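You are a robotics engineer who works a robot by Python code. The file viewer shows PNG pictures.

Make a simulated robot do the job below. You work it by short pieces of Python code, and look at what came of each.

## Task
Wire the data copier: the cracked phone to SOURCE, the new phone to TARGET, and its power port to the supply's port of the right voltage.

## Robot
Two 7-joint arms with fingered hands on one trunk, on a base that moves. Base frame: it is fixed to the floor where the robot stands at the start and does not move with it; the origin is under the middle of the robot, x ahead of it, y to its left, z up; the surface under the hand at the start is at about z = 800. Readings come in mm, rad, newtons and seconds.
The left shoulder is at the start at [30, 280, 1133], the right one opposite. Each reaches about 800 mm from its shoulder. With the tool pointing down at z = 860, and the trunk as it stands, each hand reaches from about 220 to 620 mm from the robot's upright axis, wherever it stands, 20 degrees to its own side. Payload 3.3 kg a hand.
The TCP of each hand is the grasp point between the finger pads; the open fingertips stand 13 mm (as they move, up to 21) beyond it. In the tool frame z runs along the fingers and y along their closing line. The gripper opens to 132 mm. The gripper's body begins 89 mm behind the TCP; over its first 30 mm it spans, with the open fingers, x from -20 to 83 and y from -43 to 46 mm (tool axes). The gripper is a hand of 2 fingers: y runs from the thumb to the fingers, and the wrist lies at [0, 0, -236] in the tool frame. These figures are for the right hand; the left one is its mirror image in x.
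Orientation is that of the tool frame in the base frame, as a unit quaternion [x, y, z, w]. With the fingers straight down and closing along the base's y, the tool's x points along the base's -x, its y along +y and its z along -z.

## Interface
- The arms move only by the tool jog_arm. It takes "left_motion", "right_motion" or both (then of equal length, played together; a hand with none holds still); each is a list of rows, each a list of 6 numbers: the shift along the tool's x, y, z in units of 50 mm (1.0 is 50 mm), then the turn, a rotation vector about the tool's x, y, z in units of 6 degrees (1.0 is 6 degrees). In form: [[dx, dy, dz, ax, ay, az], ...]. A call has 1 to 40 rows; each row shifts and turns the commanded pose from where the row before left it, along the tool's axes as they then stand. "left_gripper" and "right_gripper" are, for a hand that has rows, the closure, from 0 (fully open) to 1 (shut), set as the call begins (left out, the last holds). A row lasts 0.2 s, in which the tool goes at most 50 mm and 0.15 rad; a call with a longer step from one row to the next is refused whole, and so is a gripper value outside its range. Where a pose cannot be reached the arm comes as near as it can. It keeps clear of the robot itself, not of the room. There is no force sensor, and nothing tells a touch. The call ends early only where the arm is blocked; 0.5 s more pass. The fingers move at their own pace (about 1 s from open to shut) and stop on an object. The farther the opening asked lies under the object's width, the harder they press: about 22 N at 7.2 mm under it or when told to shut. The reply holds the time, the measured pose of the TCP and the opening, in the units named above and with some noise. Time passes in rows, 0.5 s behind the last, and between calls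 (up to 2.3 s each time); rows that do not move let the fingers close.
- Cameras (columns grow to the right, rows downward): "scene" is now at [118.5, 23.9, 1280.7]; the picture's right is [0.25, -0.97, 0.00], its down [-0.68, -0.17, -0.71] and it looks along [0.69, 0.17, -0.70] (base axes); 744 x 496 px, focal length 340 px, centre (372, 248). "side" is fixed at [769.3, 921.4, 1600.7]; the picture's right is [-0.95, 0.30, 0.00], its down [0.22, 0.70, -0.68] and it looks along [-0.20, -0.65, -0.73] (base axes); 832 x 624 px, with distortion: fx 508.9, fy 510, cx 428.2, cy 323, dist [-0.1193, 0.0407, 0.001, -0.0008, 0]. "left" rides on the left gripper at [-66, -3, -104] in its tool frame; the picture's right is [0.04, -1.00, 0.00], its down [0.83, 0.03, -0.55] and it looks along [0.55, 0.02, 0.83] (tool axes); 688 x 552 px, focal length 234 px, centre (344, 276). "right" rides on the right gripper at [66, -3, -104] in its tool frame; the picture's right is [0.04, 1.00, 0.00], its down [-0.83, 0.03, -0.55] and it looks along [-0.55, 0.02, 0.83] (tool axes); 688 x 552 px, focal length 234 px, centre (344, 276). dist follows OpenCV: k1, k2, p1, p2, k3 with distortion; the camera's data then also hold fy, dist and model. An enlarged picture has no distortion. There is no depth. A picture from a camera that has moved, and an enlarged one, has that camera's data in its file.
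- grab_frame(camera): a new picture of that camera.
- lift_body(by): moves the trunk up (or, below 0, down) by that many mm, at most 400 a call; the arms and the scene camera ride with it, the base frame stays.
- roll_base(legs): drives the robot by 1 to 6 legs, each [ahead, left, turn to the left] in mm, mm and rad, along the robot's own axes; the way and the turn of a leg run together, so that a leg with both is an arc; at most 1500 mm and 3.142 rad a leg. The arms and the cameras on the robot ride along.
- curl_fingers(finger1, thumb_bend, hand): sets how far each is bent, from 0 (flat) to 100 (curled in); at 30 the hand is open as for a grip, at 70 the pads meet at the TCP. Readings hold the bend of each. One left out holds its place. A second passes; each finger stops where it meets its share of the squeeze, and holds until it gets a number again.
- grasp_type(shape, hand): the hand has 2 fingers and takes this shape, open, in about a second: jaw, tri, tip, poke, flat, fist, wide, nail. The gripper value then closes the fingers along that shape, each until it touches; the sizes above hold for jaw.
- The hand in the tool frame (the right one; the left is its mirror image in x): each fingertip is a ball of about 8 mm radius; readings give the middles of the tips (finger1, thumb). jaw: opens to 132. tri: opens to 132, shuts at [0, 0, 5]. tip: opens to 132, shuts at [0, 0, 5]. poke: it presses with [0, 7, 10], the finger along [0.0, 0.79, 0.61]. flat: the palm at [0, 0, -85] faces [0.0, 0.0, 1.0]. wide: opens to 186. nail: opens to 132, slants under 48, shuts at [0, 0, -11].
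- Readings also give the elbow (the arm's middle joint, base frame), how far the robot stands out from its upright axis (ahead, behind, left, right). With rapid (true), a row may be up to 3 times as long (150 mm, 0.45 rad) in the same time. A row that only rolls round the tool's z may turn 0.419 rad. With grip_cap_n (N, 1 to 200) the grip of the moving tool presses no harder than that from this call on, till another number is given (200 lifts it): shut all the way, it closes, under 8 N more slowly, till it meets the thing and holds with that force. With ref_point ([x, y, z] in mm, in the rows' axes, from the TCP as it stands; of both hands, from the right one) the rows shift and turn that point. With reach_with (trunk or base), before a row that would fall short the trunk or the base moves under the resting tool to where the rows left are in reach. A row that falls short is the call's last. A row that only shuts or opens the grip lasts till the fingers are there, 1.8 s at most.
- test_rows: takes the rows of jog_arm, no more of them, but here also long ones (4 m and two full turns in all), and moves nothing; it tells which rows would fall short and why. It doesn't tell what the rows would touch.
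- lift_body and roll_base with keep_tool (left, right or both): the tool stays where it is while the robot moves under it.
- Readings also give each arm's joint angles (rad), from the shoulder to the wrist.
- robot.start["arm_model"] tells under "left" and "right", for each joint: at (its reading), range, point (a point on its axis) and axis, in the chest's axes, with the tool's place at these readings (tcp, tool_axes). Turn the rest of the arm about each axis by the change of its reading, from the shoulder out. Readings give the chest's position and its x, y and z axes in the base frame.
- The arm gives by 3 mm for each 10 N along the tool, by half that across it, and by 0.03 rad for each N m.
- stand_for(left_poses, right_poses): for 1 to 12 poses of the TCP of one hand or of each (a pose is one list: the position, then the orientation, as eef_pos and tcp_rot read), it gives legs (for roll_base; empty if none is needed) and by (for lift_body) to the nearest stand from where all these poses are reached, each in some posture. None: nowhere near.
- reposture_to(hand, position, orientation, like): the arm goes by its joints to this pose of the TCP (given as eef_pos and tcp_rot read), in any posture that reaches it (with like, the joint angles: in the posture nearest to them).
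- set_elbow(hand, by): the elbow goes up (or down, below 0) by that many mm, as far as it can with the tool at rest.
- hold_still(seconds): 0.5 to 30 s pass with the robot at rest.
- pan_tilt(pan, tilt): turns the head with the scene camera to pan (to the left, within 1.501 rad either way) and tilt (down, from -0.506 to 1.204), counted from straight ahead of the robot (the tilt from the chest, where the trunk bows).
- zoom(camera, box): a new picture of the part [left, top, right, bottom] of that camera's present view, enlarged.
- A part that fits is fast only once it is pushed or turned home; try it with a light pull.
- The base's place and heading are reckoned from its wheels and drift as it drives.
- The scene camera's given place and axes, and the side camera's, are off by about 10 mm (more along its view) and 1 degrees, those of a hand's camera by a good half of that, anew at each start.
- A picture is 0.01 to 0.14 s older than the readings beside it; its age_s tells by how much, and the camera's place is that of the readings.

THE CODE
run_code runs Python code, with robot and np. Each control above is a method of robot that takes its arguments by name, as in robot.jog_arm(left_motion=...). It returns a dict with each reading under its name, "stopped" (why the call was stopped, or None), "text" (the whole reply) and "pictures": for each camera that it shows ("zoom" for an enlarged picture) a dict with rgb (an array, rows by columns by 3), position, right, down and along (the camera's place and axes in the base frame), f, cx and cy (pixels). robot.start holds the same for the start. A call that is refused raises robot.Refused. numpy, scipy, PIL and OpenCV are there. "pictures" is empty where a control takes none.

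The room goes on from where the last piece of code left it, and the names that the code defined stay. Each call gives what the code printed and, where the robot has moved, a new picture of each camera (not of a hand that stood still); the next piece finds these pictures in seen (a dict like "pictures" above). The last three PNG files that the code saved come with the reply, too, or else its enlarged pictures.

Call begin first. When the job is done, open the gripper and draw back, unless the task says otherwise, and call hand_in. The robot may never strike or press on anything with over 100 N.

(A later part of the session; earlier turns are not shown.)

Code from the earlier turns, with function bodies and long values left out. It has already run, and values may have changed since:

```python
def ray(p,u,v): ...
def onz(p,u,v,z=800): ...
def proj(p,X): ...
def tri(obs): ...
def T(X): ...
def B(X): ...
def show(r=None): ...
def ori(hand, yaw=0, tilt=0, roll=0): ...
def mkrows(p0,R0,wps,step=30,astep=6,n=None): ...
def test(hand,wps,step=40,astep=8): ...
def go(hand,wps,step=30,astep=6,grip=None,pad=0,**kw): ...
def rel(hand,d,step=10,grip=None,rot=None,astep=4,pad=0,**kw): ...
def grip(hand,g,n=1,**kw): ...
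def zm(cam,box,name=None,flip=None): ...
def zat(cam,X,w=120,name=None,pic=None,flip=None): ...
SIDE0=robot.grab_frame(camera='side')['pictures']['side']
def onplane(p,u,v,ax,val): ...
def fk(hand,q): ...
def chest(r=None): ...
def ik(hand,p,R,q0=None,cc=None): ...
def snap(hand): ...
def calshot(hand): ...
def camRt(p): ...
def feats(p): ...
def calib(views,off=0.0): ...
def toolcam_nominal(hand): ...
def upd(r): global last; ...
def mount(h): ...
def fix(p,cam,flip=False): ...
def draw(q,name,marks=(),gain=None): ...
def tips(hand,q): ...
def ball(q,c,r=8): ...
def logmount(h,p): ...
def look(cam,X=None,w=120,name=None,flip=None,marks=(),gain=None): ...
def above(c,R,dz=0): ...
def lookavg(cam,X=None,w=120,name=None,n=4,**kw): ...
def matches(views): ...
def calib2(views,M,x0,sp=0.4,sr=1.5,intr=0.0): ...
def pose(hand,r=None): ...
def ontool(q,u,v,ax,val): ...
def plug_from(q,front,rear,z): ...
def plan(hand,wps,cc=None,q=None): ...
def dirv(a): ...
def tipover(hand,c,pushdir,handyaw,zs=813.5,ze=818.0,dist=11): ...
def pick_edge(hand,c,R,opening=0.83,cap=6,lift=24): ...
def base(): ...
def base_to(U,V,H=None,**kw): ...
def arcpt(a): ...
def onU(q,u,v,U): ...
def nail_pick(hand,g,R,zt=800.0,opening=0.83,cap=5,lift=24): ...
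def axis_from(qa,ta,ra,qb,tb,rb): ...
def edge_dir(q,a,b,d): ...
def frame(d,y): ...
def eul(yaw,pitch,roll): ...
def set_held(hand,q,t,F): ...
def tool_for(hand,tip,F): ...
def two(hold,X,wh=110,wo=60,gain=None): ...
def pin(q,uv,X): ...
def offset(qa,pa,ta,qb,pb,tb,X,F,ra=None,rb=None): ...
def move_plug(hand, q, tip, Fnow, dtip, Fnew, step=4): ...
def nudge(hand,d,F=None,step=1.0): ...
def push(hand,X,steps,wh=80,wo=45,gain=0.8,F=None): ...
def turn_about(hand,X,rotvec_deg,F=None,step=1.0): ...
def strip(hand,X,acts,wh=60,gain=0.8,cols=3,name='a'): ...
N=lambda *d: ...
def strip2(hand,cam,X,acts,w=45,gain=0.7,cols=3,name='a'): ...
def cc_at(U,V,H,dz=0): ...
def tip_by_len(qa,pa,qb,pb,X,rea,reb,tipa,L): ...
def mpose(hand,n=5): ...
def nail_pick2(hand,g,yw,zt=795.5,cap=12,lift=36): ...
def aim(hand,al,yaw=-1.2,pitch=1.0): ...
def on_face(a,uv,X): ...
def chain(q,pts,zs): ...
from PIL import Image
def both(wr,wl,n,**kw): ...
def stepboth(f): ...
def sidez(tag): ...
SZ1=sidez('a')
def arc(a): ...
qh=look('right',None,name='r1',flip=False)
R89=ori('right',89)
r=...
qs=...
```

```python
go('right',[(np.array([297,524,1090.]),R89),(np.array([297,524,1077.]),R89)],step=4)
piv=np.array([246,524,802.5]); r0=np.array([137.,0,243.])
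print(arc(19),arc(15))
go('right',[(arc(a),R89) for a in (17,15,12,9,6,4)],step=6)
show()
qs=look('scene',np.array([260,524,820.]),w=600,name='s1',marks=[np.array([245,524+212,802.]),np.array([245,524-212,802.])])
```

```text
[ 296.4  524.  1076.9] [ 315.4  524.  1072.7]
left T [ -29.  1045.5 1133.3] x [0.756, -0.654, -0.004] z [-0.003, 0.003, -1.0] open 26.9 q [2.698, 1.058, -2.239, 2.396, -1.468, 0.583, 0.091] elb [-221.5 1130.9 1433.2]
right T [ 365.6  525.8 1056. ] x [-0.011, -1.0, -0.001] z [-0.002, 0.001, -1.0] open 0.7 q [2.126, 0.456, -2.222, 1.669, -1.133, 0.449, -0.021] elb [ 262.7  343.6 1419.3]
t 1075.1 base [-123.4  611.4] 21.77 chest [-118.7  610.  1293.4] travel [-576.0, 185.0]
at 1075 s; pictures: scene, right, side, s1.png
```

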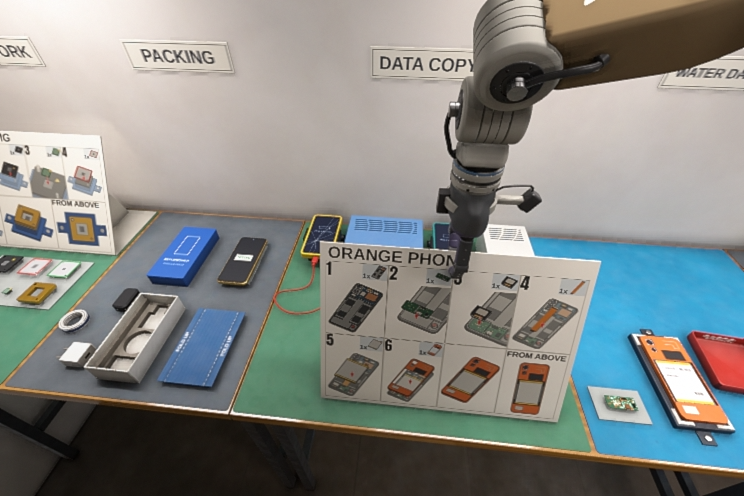

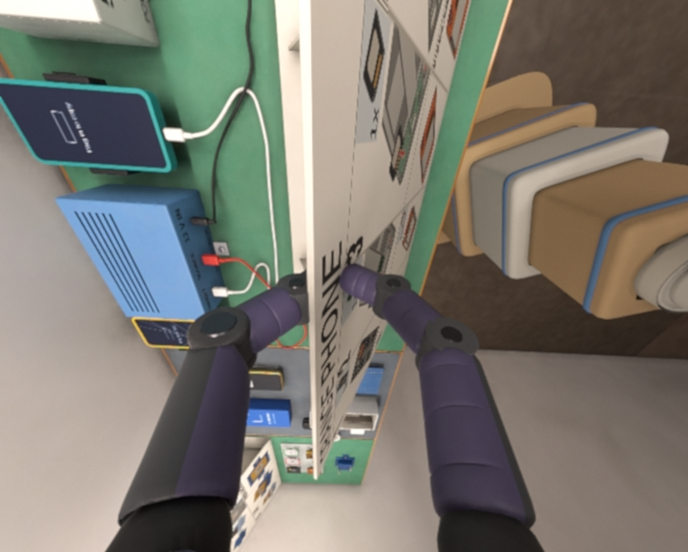

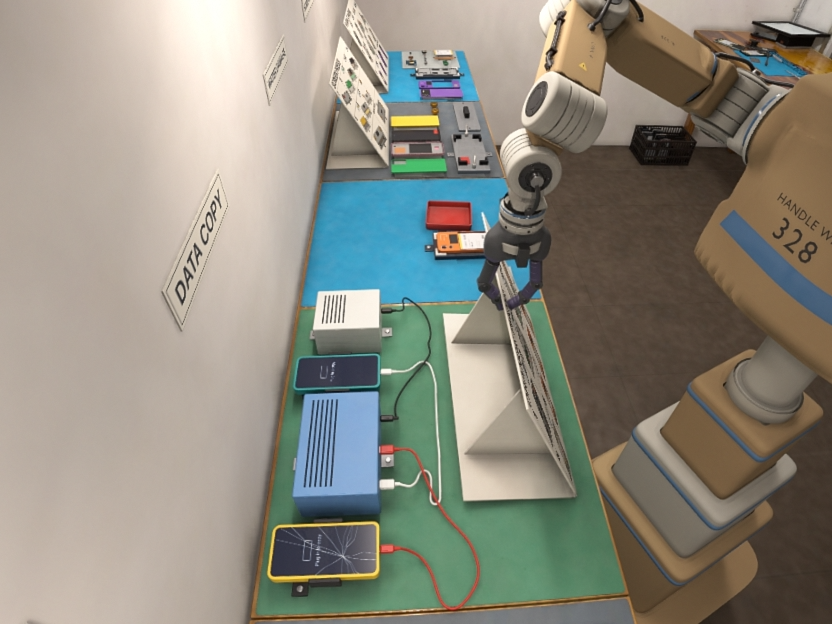

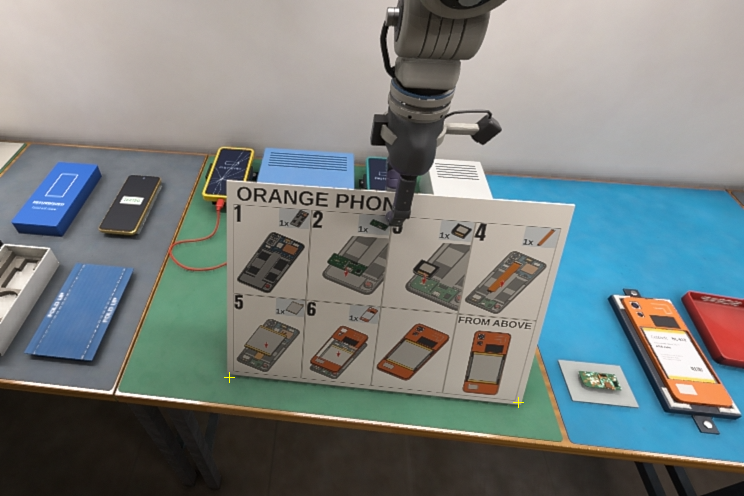

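```python
go('right',[(arc(a),R89) for a in (2,1,0)],step=4)
show()
r=robot.zoom(camera='side',box=[380,290,600,520]); Image.fromarray(r['pictures']['zoom']['rgb']).save('sz.png')
```

```text
left T [ -29.  1045.5 1133.3] x [0.756, -0.654, -0.004] z [-0.003, 0.003, -1.0] open 26.9 q [2.698, 1.058, -2.239, 2.396, -1.468, 0.583, 0.091] elb [-221.5 1130.9 1433.2]
right T [ 382.2  526.  1048.8] x [-0.012, -1.0, -0.006] z [-0.008, 0.006, -1.0] open 2.6 q [2.089, 0.431, -2.248, 1.569, -1.119, 0.468, -0.087] elb [ 268.7  352.3 1412.6]
t 1076.7 base [-123.4  611.3] 21.77 chest [-118.8  610.  1293.4] travel [-576.0, 185.0]
at 1077 s; pictures: scene, right, side, sz.png
```

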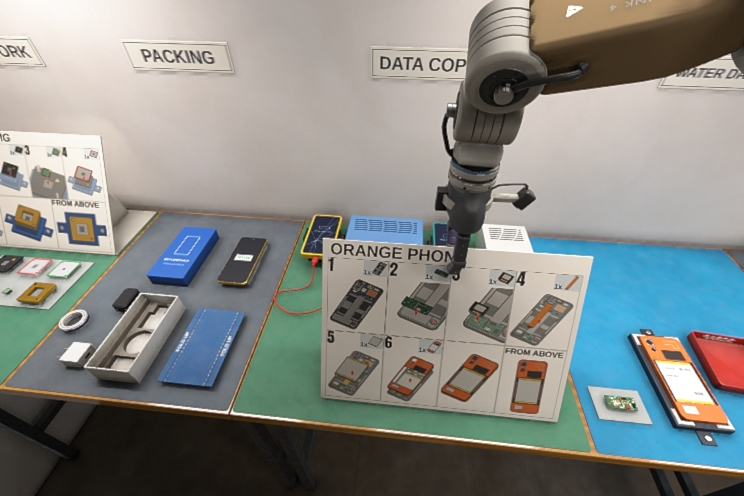

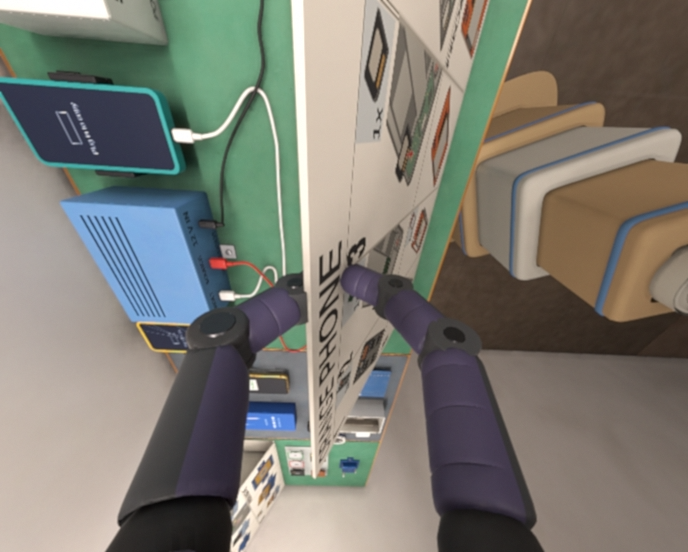

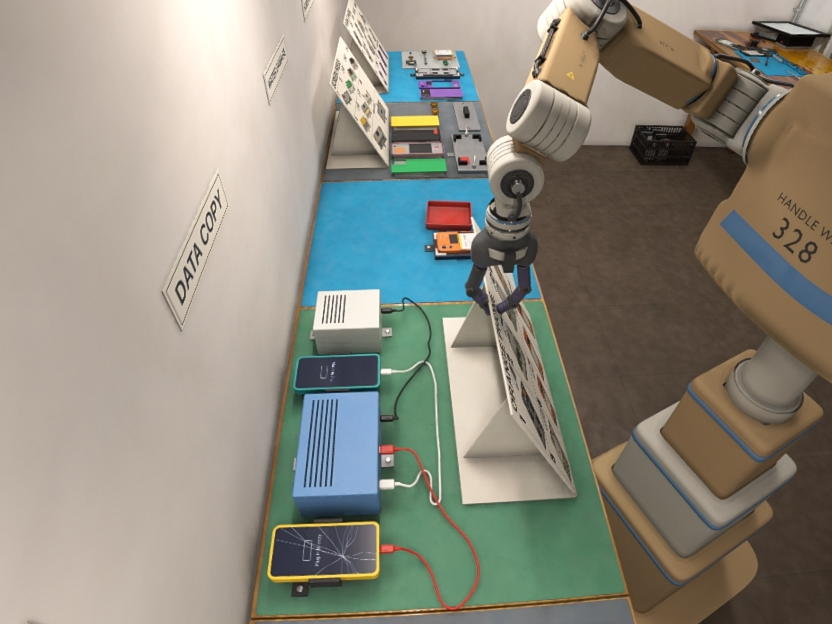

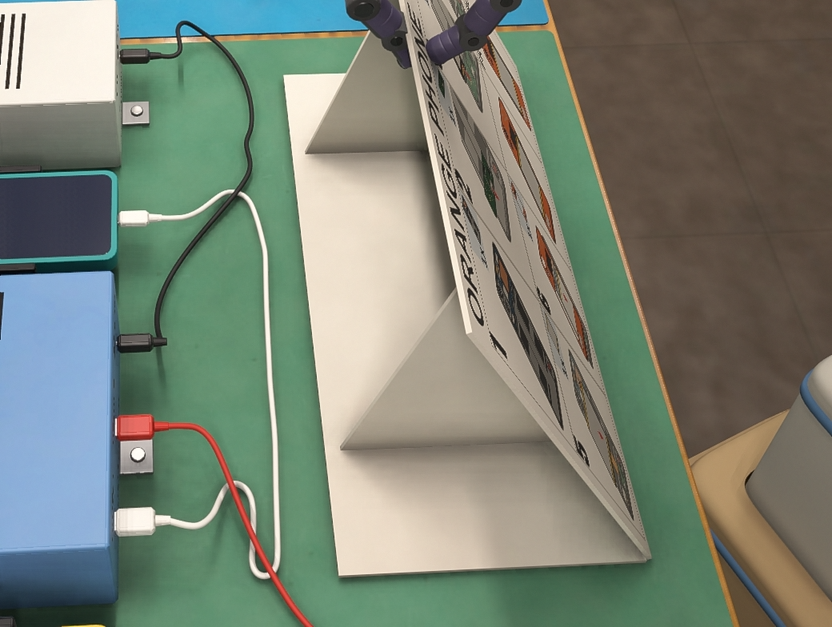

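```python
grip('right',0.8,n=3)
grip('right',0.45,n=3)
rel('right',[6,0,65],step=12)
show()
qside=robot.grab_frame(camera='side')['pictures']['side']
def sideXY(u,v,z=802.5):
    import cv2
    p=SIDE0
    K=np.array([[p['f'],0,p['cx']],[0,p['fy'],p['cy']],[0,0,1.]])
    n=cv2.undistortPoints(np.array([[[u,v]]],float),K,np.array(p['dist'],float))[0,0]
    d=np.array(p['along'])+n[0]*np.array(p['right'])+n[1]*np.array(p['down'])
    o=np.array(p['position']); X=o+d*(z-o[2])/d[2]
    return T(X)
for n,uv in dict(o_BR=(400,322),o_BL=(406,509),o_FL=(521,503),n_BR=(443,318),n_BL=(462.5,502.5),n_FL=(576,497),screw=(388,460),white1=(440,490),white2=(435,385),red=(443,508),black=(430,330)).items(): print(n,sideXY(*uv))
```

```text
left T [ -29.1 1045.8 1133.3] x [0.756, -0.654, -0.004] z [-0.003, 0.003, -1.0] open 26.9 q [2.698, 1.058, -2.239, 2.396, -1.468, 0.585, 0.091] elb [-221.5 1130.9 1433.2]
right T [ 389.1  525.5 1109.3] x [-0.011, -1.0, -0.002] z [0.004, 0.002, -1.0] open 71.4 q [2.215, 0.407, -2.236, 1.508, -1.222, 0.593, -0.161] elb [ 253.6  356.7 1444.6]
t 1081.4 base [-123.4  611.4] 21.77 chest [-118.9  610.3 1293.4] travel [-576.0, 185.0]
o_BR [540.3 332.2 802.5]
o_BL [538.2 746.4 802.5]
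o_FL [350.2 747.7 802.5]
n_BR [447.1 325.4 802.5]
n_BL [445.8 740.5 802.5]
n_FL [256.9 744.2 802.5]
screw [566.9 656.8 802.5]
white1 [481.  716.6 802.5]
white2 [475.7 502.  802.5]
red [478.3 748.  802.5]
black [477.2 358.8 802.5]
at 1081 s; pictures: scene, right, side
```

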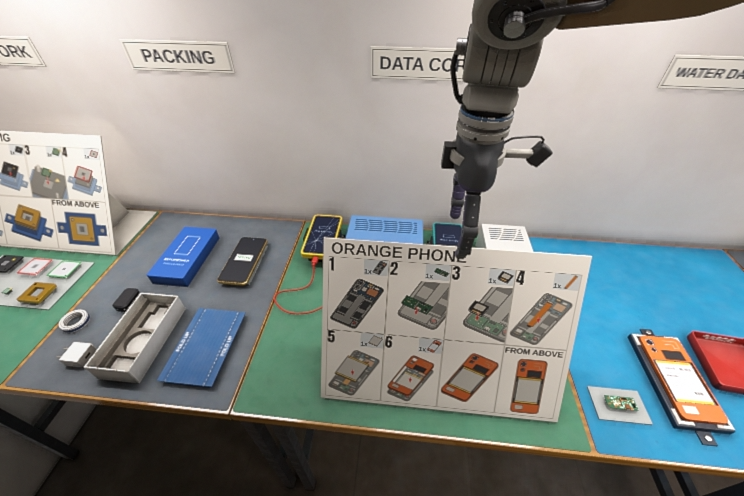

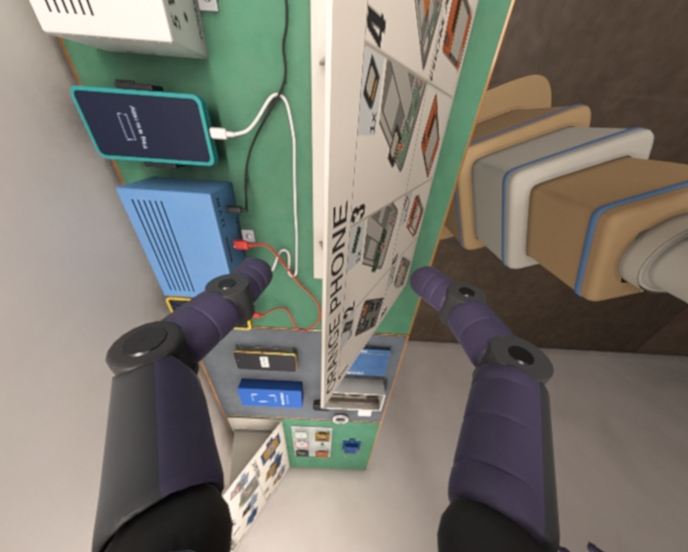

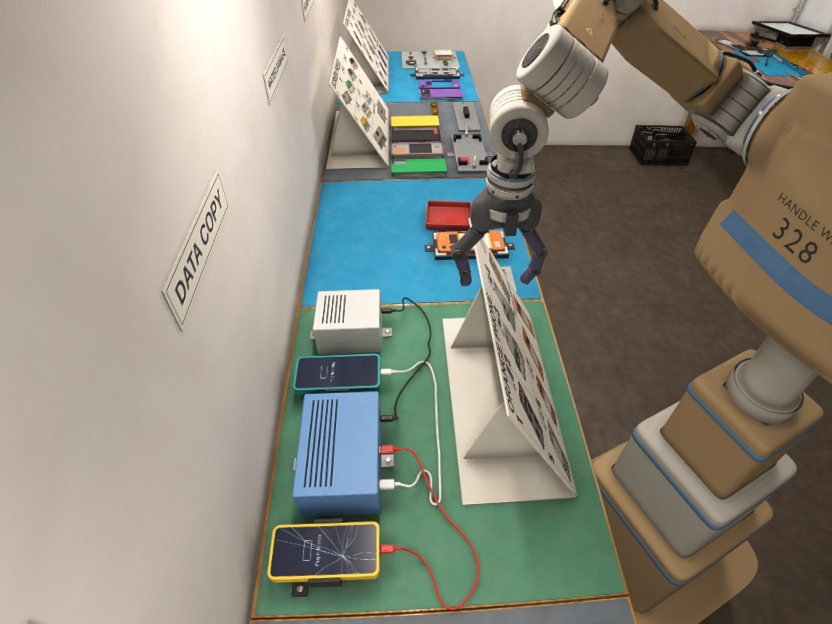

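```python
R0_=ori('right',-1)
wps=[(np.array([290,500,1115.]),ori('right',80)),(np.array([240,500,1080.]),ori('right',40)),(np.array([230,510,1020.]),R0_)]
r=test('right',wps)
if 'every row' in r['text']:
    go('right',wps,step=25,astep=8,grip=0.0)
    upd(robot.lift_body(by=-110))
    r=test('right',[(np.array([228,521,860.]),R0_),(np.array([228,521,822.]),R0_),(np.array([325,525,822.]),R0_)])
show()
```

```text
every row is in reach
right fingertips at the last pose, as now bent (base frame): [[359.0, 482.0, 1014.0], [335.0, 396.0, 1014.0]]
every row is in reach
right fingertips at the last pose, as now bent (base frame): [[464.0, 501.0, 817.0], [425.0, 358.0, 818.0]]
left T [ -28.  1044.6 1024.8] x [0.756, -0.654, -0.003] z [-0.001, 0.002, -1.0] open 26.9 q [2.74, 1.063, -2.248, 2.416, -1.464, 0.592, 0.101] elb [-218.9 1133.2 1322.8]
right T [228.2 511.8 909.1] x [-1.0, 0.02, 0.001] z [-0.001, -0.006, -1.0] open 130.4 q [1.817, 0.597, -1.688, 2.32, -1.457, 0.138, 2.122] elb [ 289.   319.5 1238.2]
t 1087.0 base [-123.4  611.3] 21.77 chest [-115.1  610.6 1184.4] travel [-466.0, 295.0]
at 1087 s; pictures: scene, right, left, side
```

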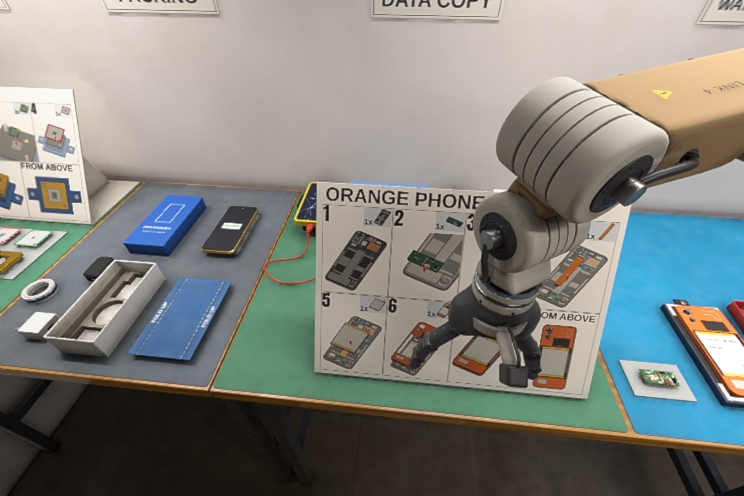

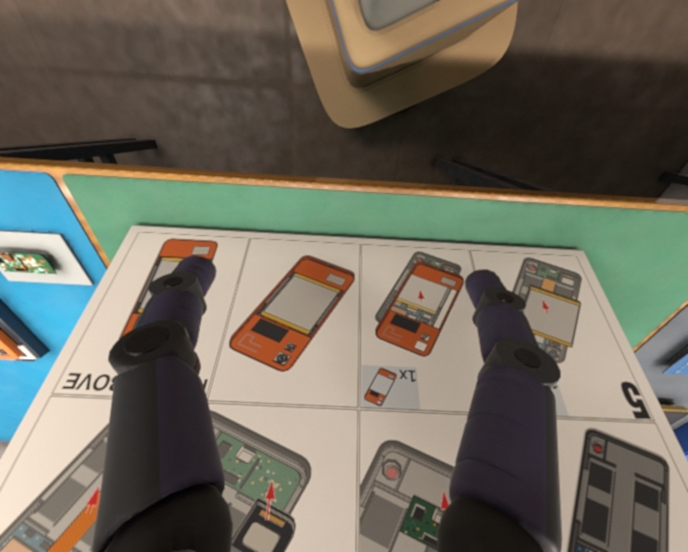

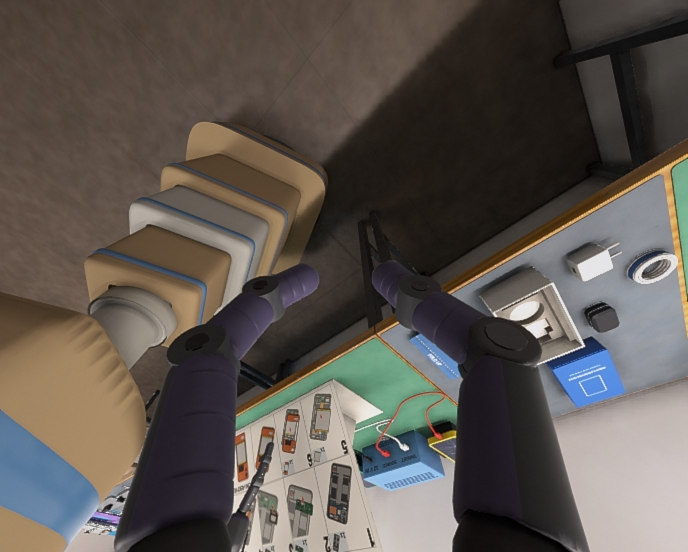

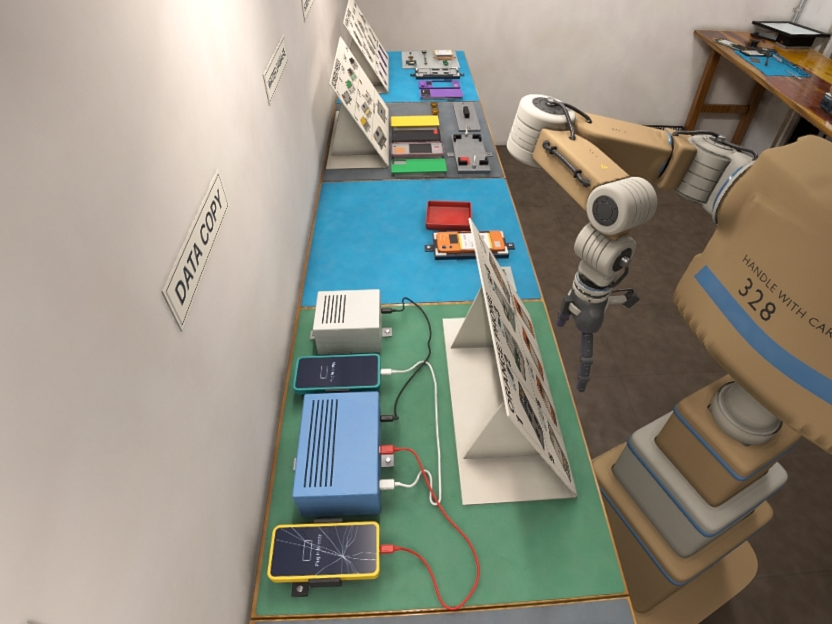

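```python
qh=look('right',None,name='r1',flip=False)
a=onz(qh,132,225,z=803); b=onz(qh,581,250,z=803)
print(a,b,(a+b)/2, np.degrees(np.arctan2(-(b-a)[0],(b-a)[1])))
c=(a+b)/2
go('right',[(np.array([228,c[1],860.]),R0_),(np.array([228,c[1],823.]),R0_)],step=15)
go('right',[(np.array([c[0]+2,c[1],823.]),R0_)],step=5)
go('right',[(np.array([c[0]+36,c[1]+2,823.]),R0_)],step=4)
show()
r=robot.zoom(camera='side',box=[360,290,580,520]); Image.fromarray(r['pictures']['zoom']['rgb']).save('sz.png')
```

```text
[245.9 313.3 803. ] [256.5 737.3 803. ] [251.2 525.3 803. ] -1.424082809676334
left T [ -27.5 1045.2 1025. ] x [0.756, -0.654, -0.004] z [-0.003, 0.003, -1.0] open 26.9 q [2.747, 1.061, -2.244, 2.41, -1.468, 0.602, 0.098] elb [-220.3 1133.6 1320.7]
right T [287.2 528.5 823.8] x [-1.0, 0.014, -0.007] z [0.007, 0.005, -1.0] open 131.8 q [1.759, 0.525, -2.033, 1.955, -1.161, -0.021, 1.796] elb [ 297.1  341.4 1209.8]
t 1092.3 base [-123.4  611.4] 21.77 chest [-115.9  611.6 1181. ] travel [-466.0, 295.0]
at 1092 s; pictures: scene, right, side, r1.png, sz.png
```

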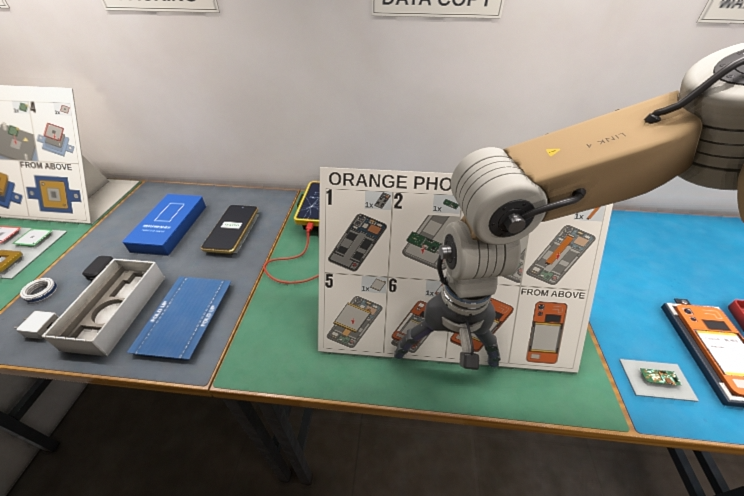

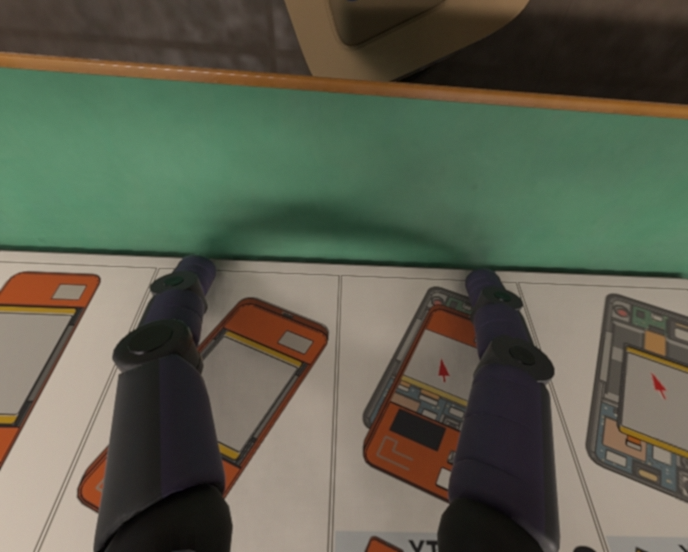

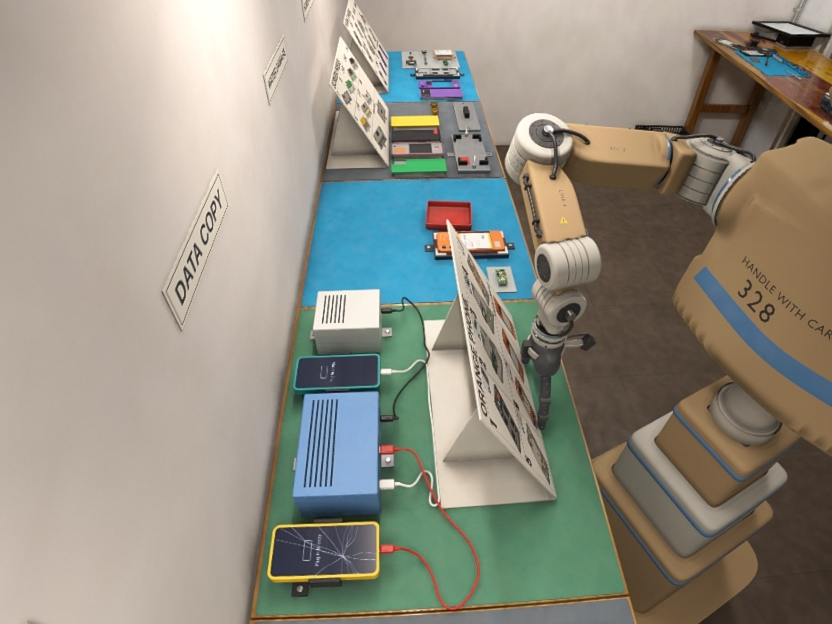

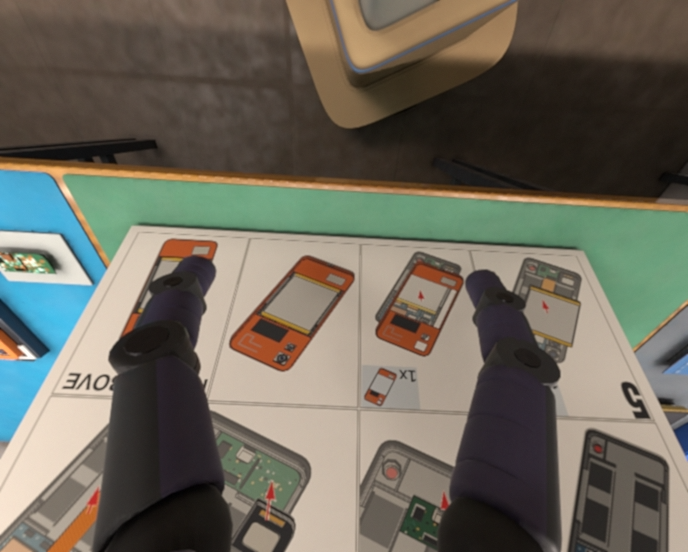

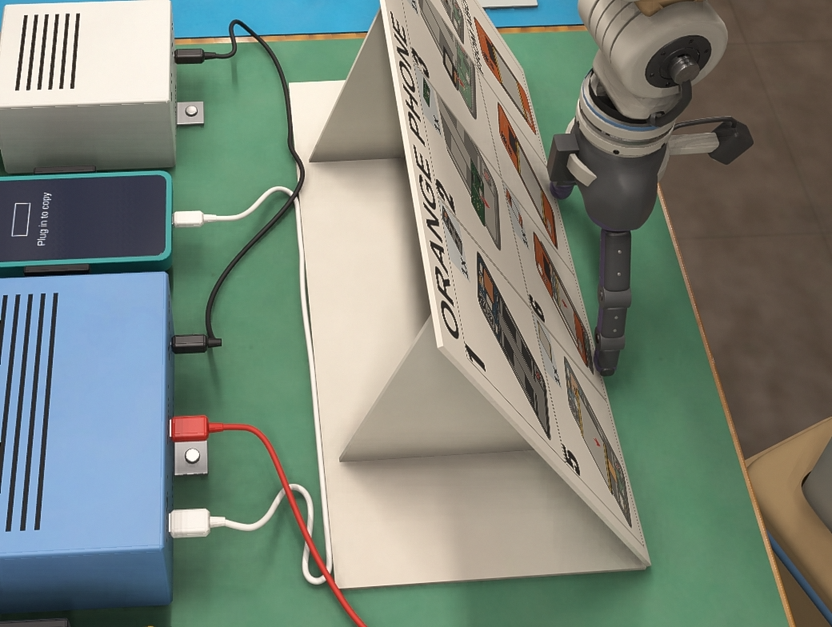

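```python
go('right',[(np.array([c[0]+54,c[1]+3,823.]),R0_)],step=3)
show()
r=robot.zoom(camera='side',box=[360,290,580,520]); Image.fromarray(r['pictures']['zoom']['rgb']).save('sz.png')
```

```text
left T [ -27.8 1045.2 1024.9] x [0.756, -0.654, -0.004] z [-0.003, 0.003, -1.0] open 26.9 q [2.745, 1.059, -2.244, 2.409, -1.468, 0.6, 0.098] elb [-220.3 1133.6 1320.7]
right T [304.9 528.3 823.6] x [-1.0, 0.016, 0.006] z [-0.006, 0.001, -1.0] open 131.7 q [1.756, 0.52, -2.037, 1.862, -1.159, 0.026, 1.716] elb [ 297.6  342.3 1210.8]
t 1093.8 base [-123.4  611.4] 21.77 chest [-116.2  611.9 1182.6] travel [-466.0, 295.0]
at 1094 s; pictures: scene, right, side, sz.png
```

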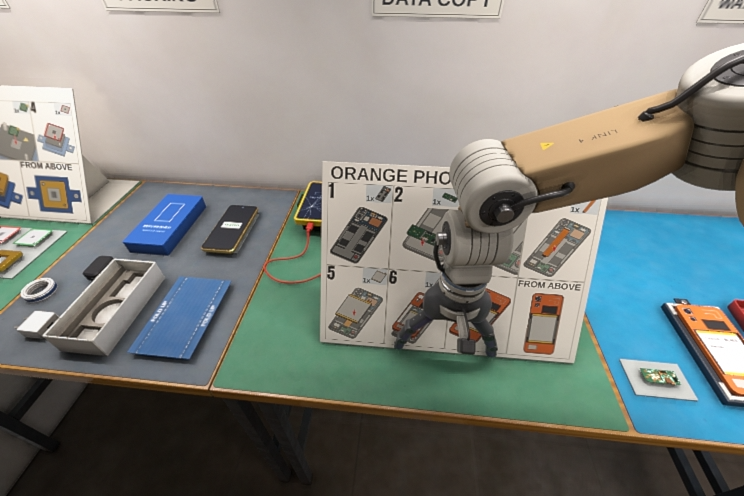

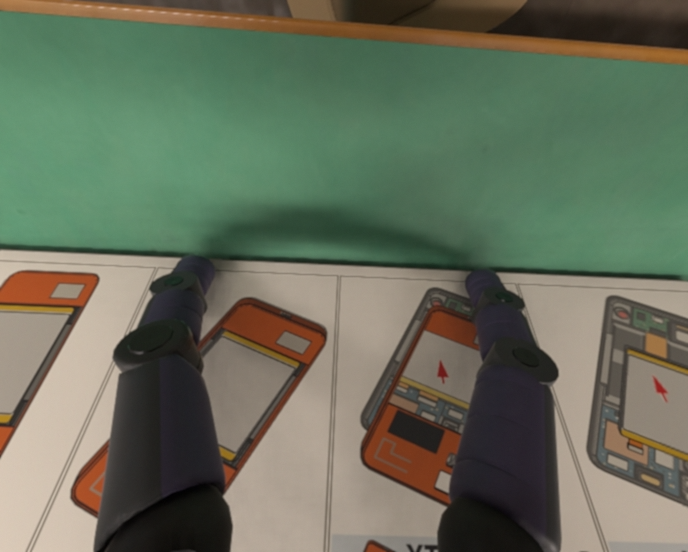

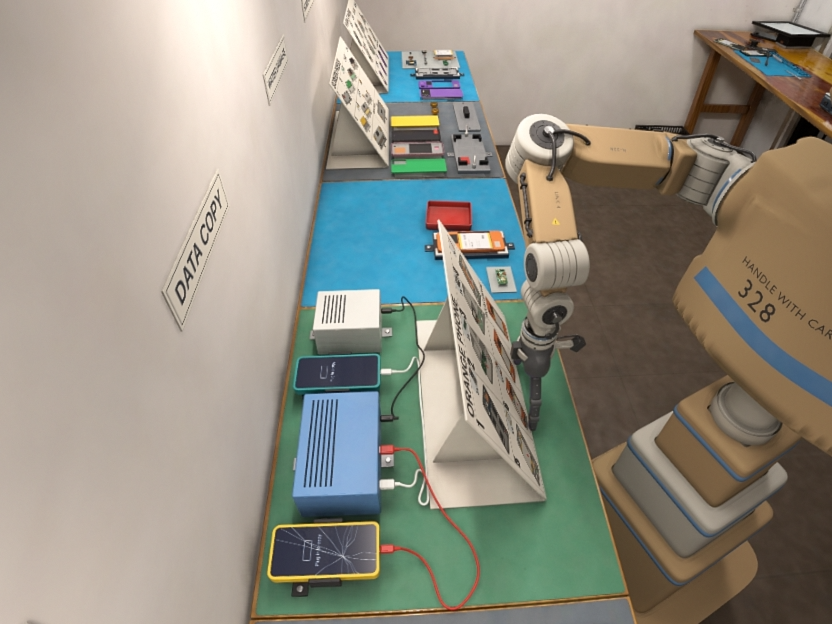

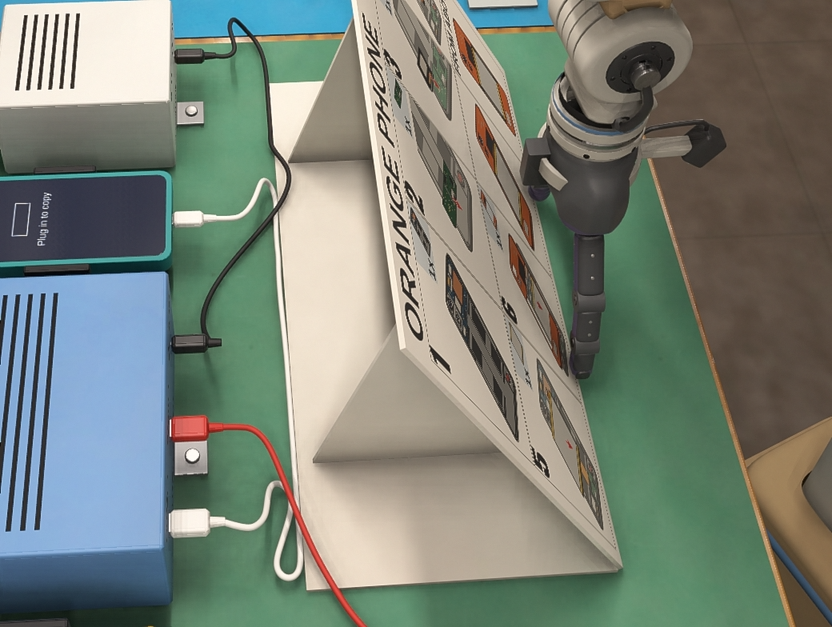

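```python
go('right',[(np.array([c[0]+70,c[1]+3,823.]),R0_)],step=3)
show()
r=robot.zoom(camera='side',box=[360,290,580,520]); Image.fromarray(r['pictures']['zoom']['rgb']).save('sz.png')
```

```text
left T [ -27.8 1045.3 1024.8] x [0.756, -0.654, -0.004] z [-0.003, 0.003, -1.0] open 26.9 q [2.752, 1.058, -2.241, 2.405, -1.473, 0.611, 0.094] elb [-220.2 1132.6 1322.2]
right T [321.1 528.2 823.2] x [-1.0, 0.016, -0.002] z [0.002, -0.002, -1.0] open 130.8 q [1.782, 0.51, -2.077, 1.803, -1.129, 0.058, 1.669] elb [ 295.   345.5 1213.2]
t 1095.5 base [-123.4  611.4] 21.77 chest [-115.3  611.3 1178.2] travel [-466.0, 295.0]
at 1095 s; pictures: scene, right, side, sz.png
```

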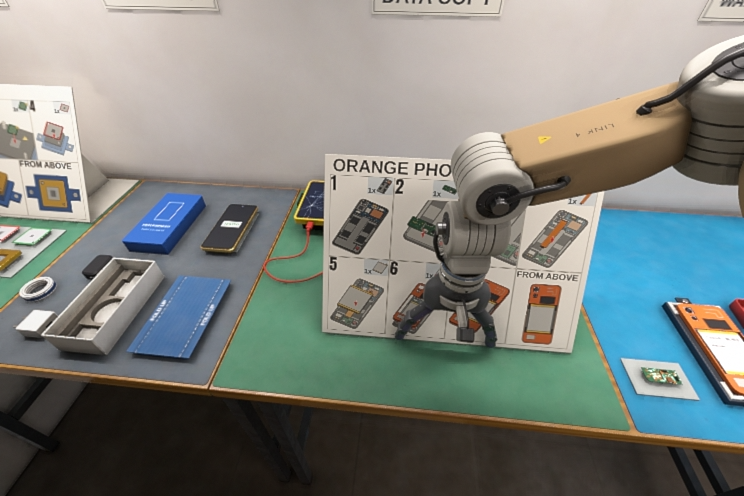

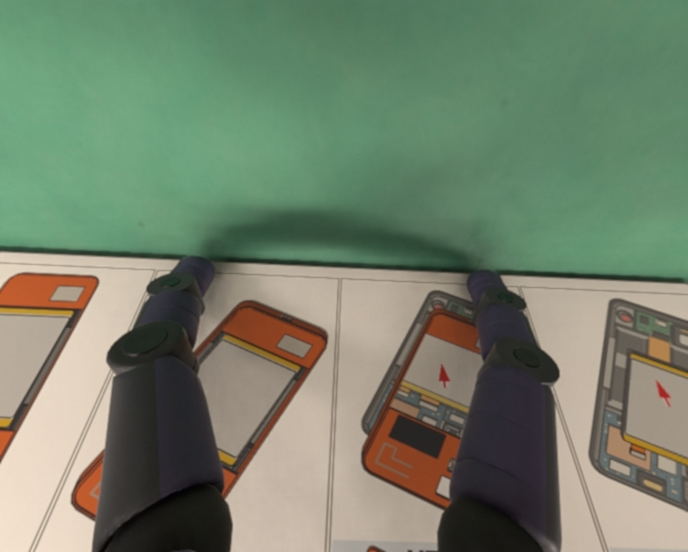

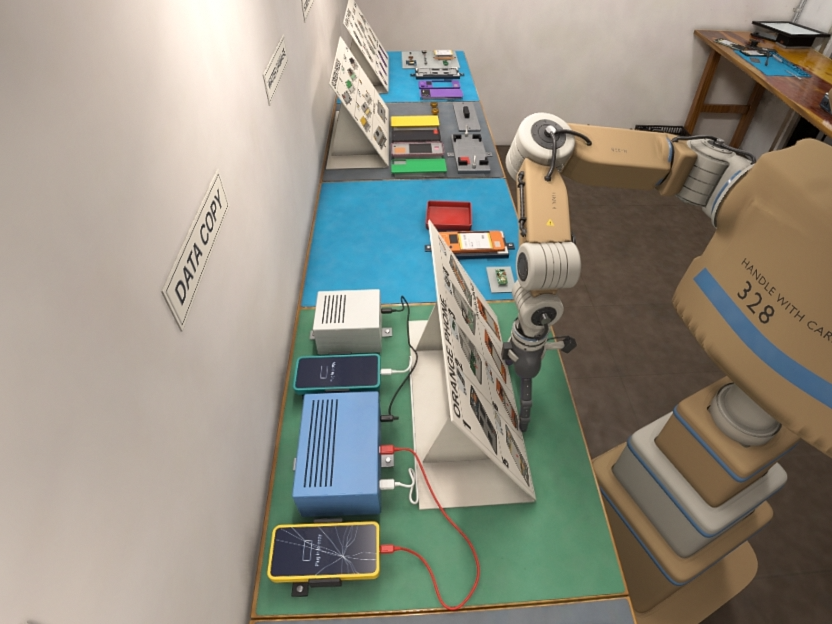

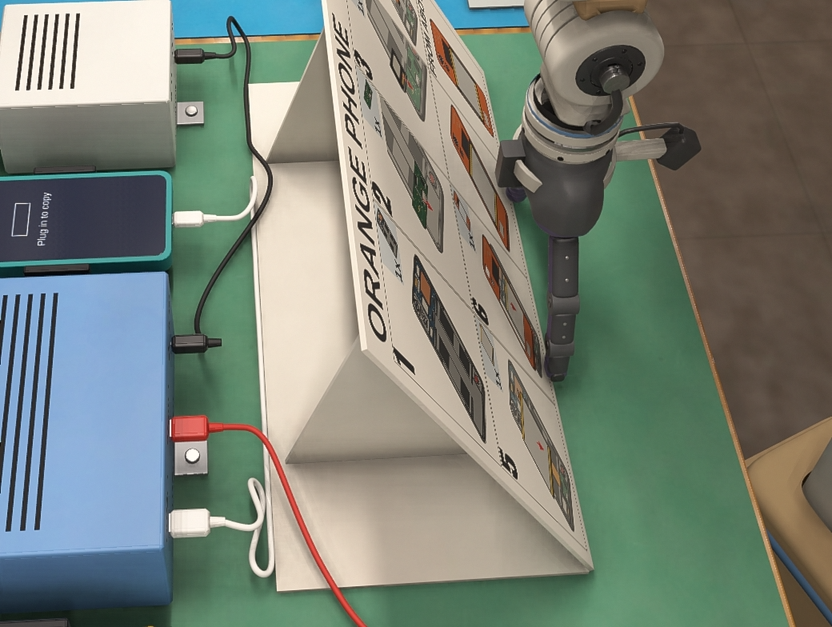

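```python
go('right',[(np.array([c[0]+45,c[1]+3,828.]),R0_)],step=6)
go('right',[(np.array([260,500,900.]),R0_),(np.array([235,440,960.]),ori('right',15))],step=20)
show()
SZ2=sidez('b')
for k in range(3):
    A=SZ1[k]['rgb'].astype(int); Bb=SZ2[k]['rgb'].astype(int)
    im=np.concatenate([SZ1[k]['rgb'][:,230:560],SZ2[k]['rgb'][:,230:560]],1)
    Image.fromarray(im).save(f'cmp{k}.png')
for n,uv in dict(o_BR=(400,322),o_BL=(406,509),o_FL=(521,503),n_BR=(410,321),n_BL=(419.5,508),n_FL=(535,501)).items(): print(n,sideXY(*uv))
```

```text
left T [ -27.2 1044.2 1024.4] x [0.756, -0.654, -0.004] z [-0.003, 0.003, -1.0] open 26.9 q [2.749, 1.059, -2.244, 2.407, -1.47, 0.606, 0.096] elb [-220.9 1132.7 1321.2]
right T [234.  441.4 958. ] x [-0.966, -0.258, -0.0] z [-0.002, 0.008, -1.0] open 131.4 q [2.321, 0.836, -2.053, 2.471, -1.246, 0.347, 1.703] elb [ 236.1  238.3 1312.8]
t 1099.4 base [-123.4  611.4] 21.77 chest [-115.4  609.5 1179.4] travel [-461.0, 300.0]
o_BR [540.3 332.2 802.5]
o_BL [538.2 746.4 802.5]
o_FL [350.2 747.7 802.5]
n_BR [518.7 330.4 802.5]
n_BL [516.3 745.9 802.5]
n_FL [326.6 745.9 802.5]
at 1099 s; pictures: scene, right, side, cmp0.png, cmp1.png, cmp2.png
```

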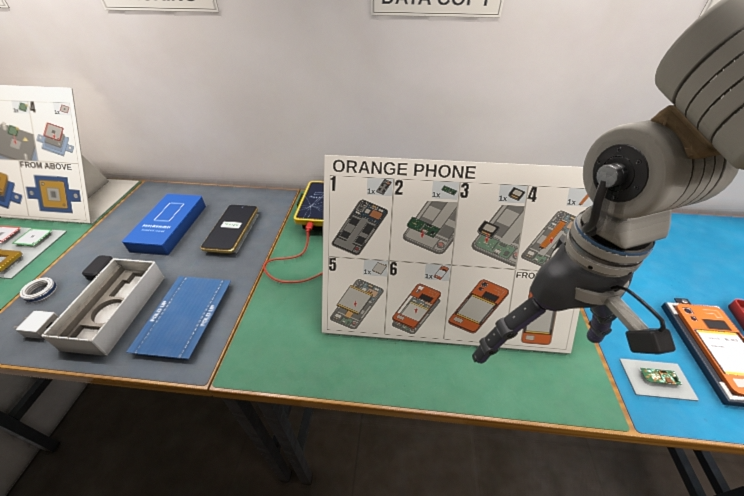

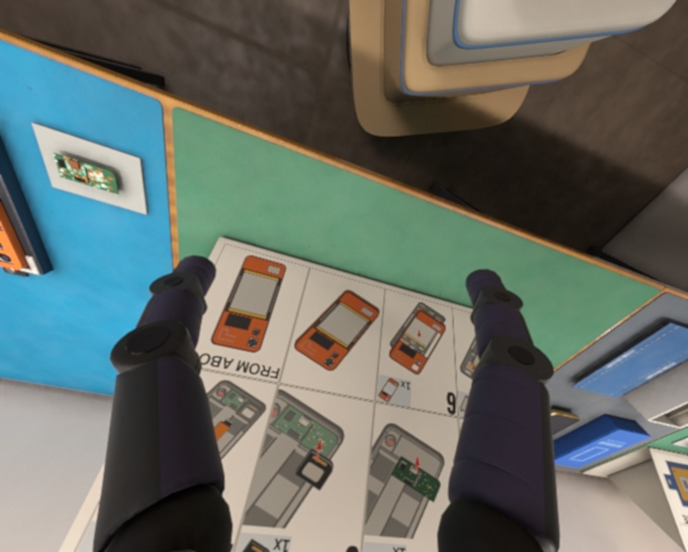

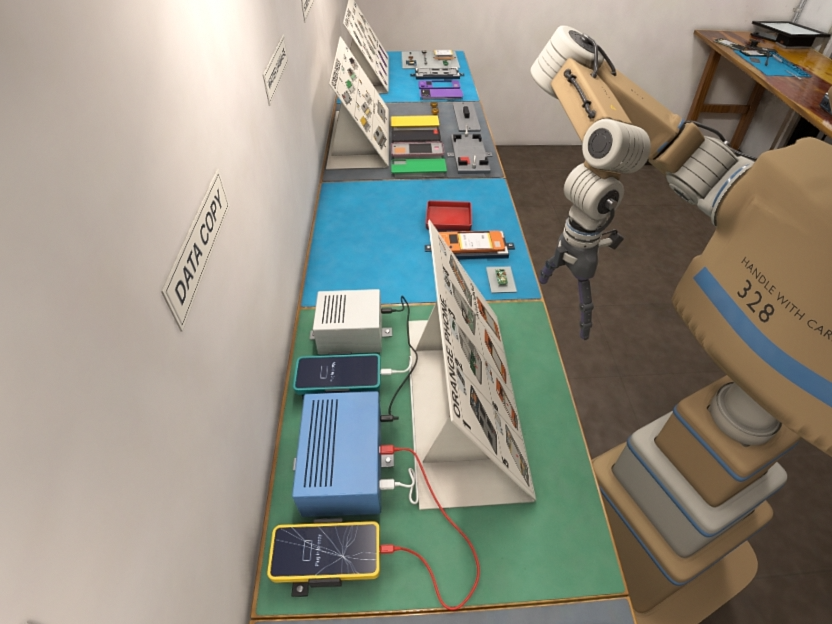

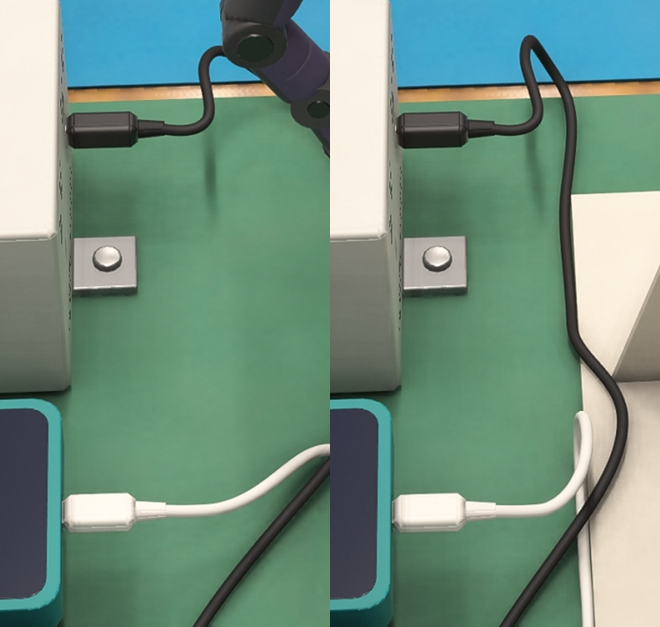

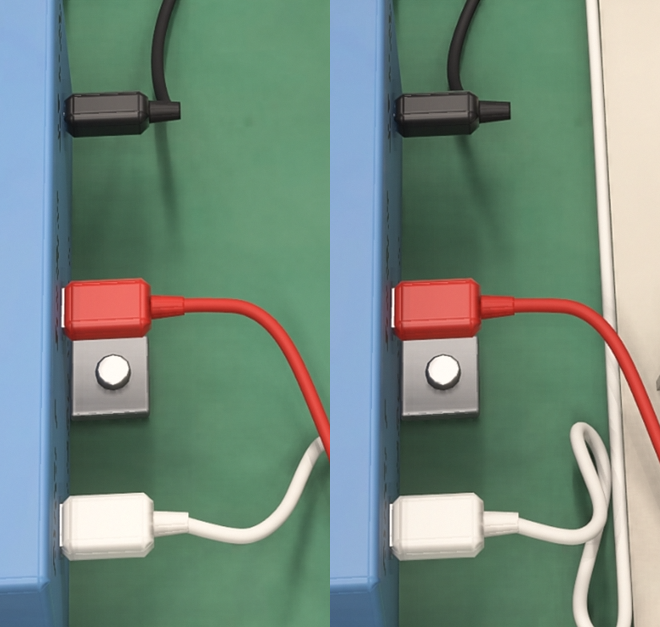

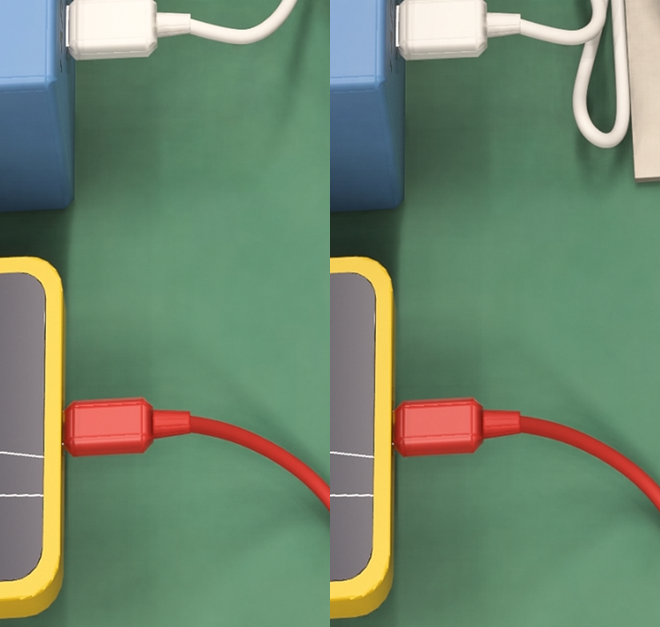

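```python
grip('left',0.0,n=2)
rel('right',[0,-30,40],step=20)
base_to(-230,590)
upd(robot.hold_still(seconds=3))
show()
now=robot.grab_frame(camera='side')['pictures']['side']['rgb']
Image.fromarray(np.concatenate([SIDE0['rgb'][:,230:660],now[:,230:660]],1)).save('cmp_all.png')
SZ3=sidez('c')
im=np.concatenate([SZ3[k]['rgb'][:,230:560] for k in range(3)],1); Image.fromarray(im).save('final_plugs.png')
Image.fromarray(np.concatenate([SIDE0['rgb'][:,230:660],now[:,230:660]],1)).save('cmp_all2.png')
```

```text
base [-229.9  584.2   22. ]
left T [-133.5 1024.  1024.3] x [0.755, -0.656, -0.004] z [-0.003, 0.003, -1.0] open 131.7 q [2.751, 1.061, -2.244, 2.403, -1.475, 0.607, 0.089] elb [-327.2 1110.1 1318.4]
right T [127.5 389.3 998.9] x [-0.967, -0.254, 0.002] z [-0.003, 0.005, -1.0] open 131.4 q [2.552, 0.935, -2.11, 2.484, -1.306, 0.527, 1.597] elb [  96.2  177.8 1329.7]
t 1107.0 base [-229.5  584.3] 22.0 chest [-221.4  588.2 1178.3] travel [-461.0, 300.0]
at 1107 s; pictures: scene, right, left, side, sz_c2.png, final_plugs.png, cmp_all2.png
```

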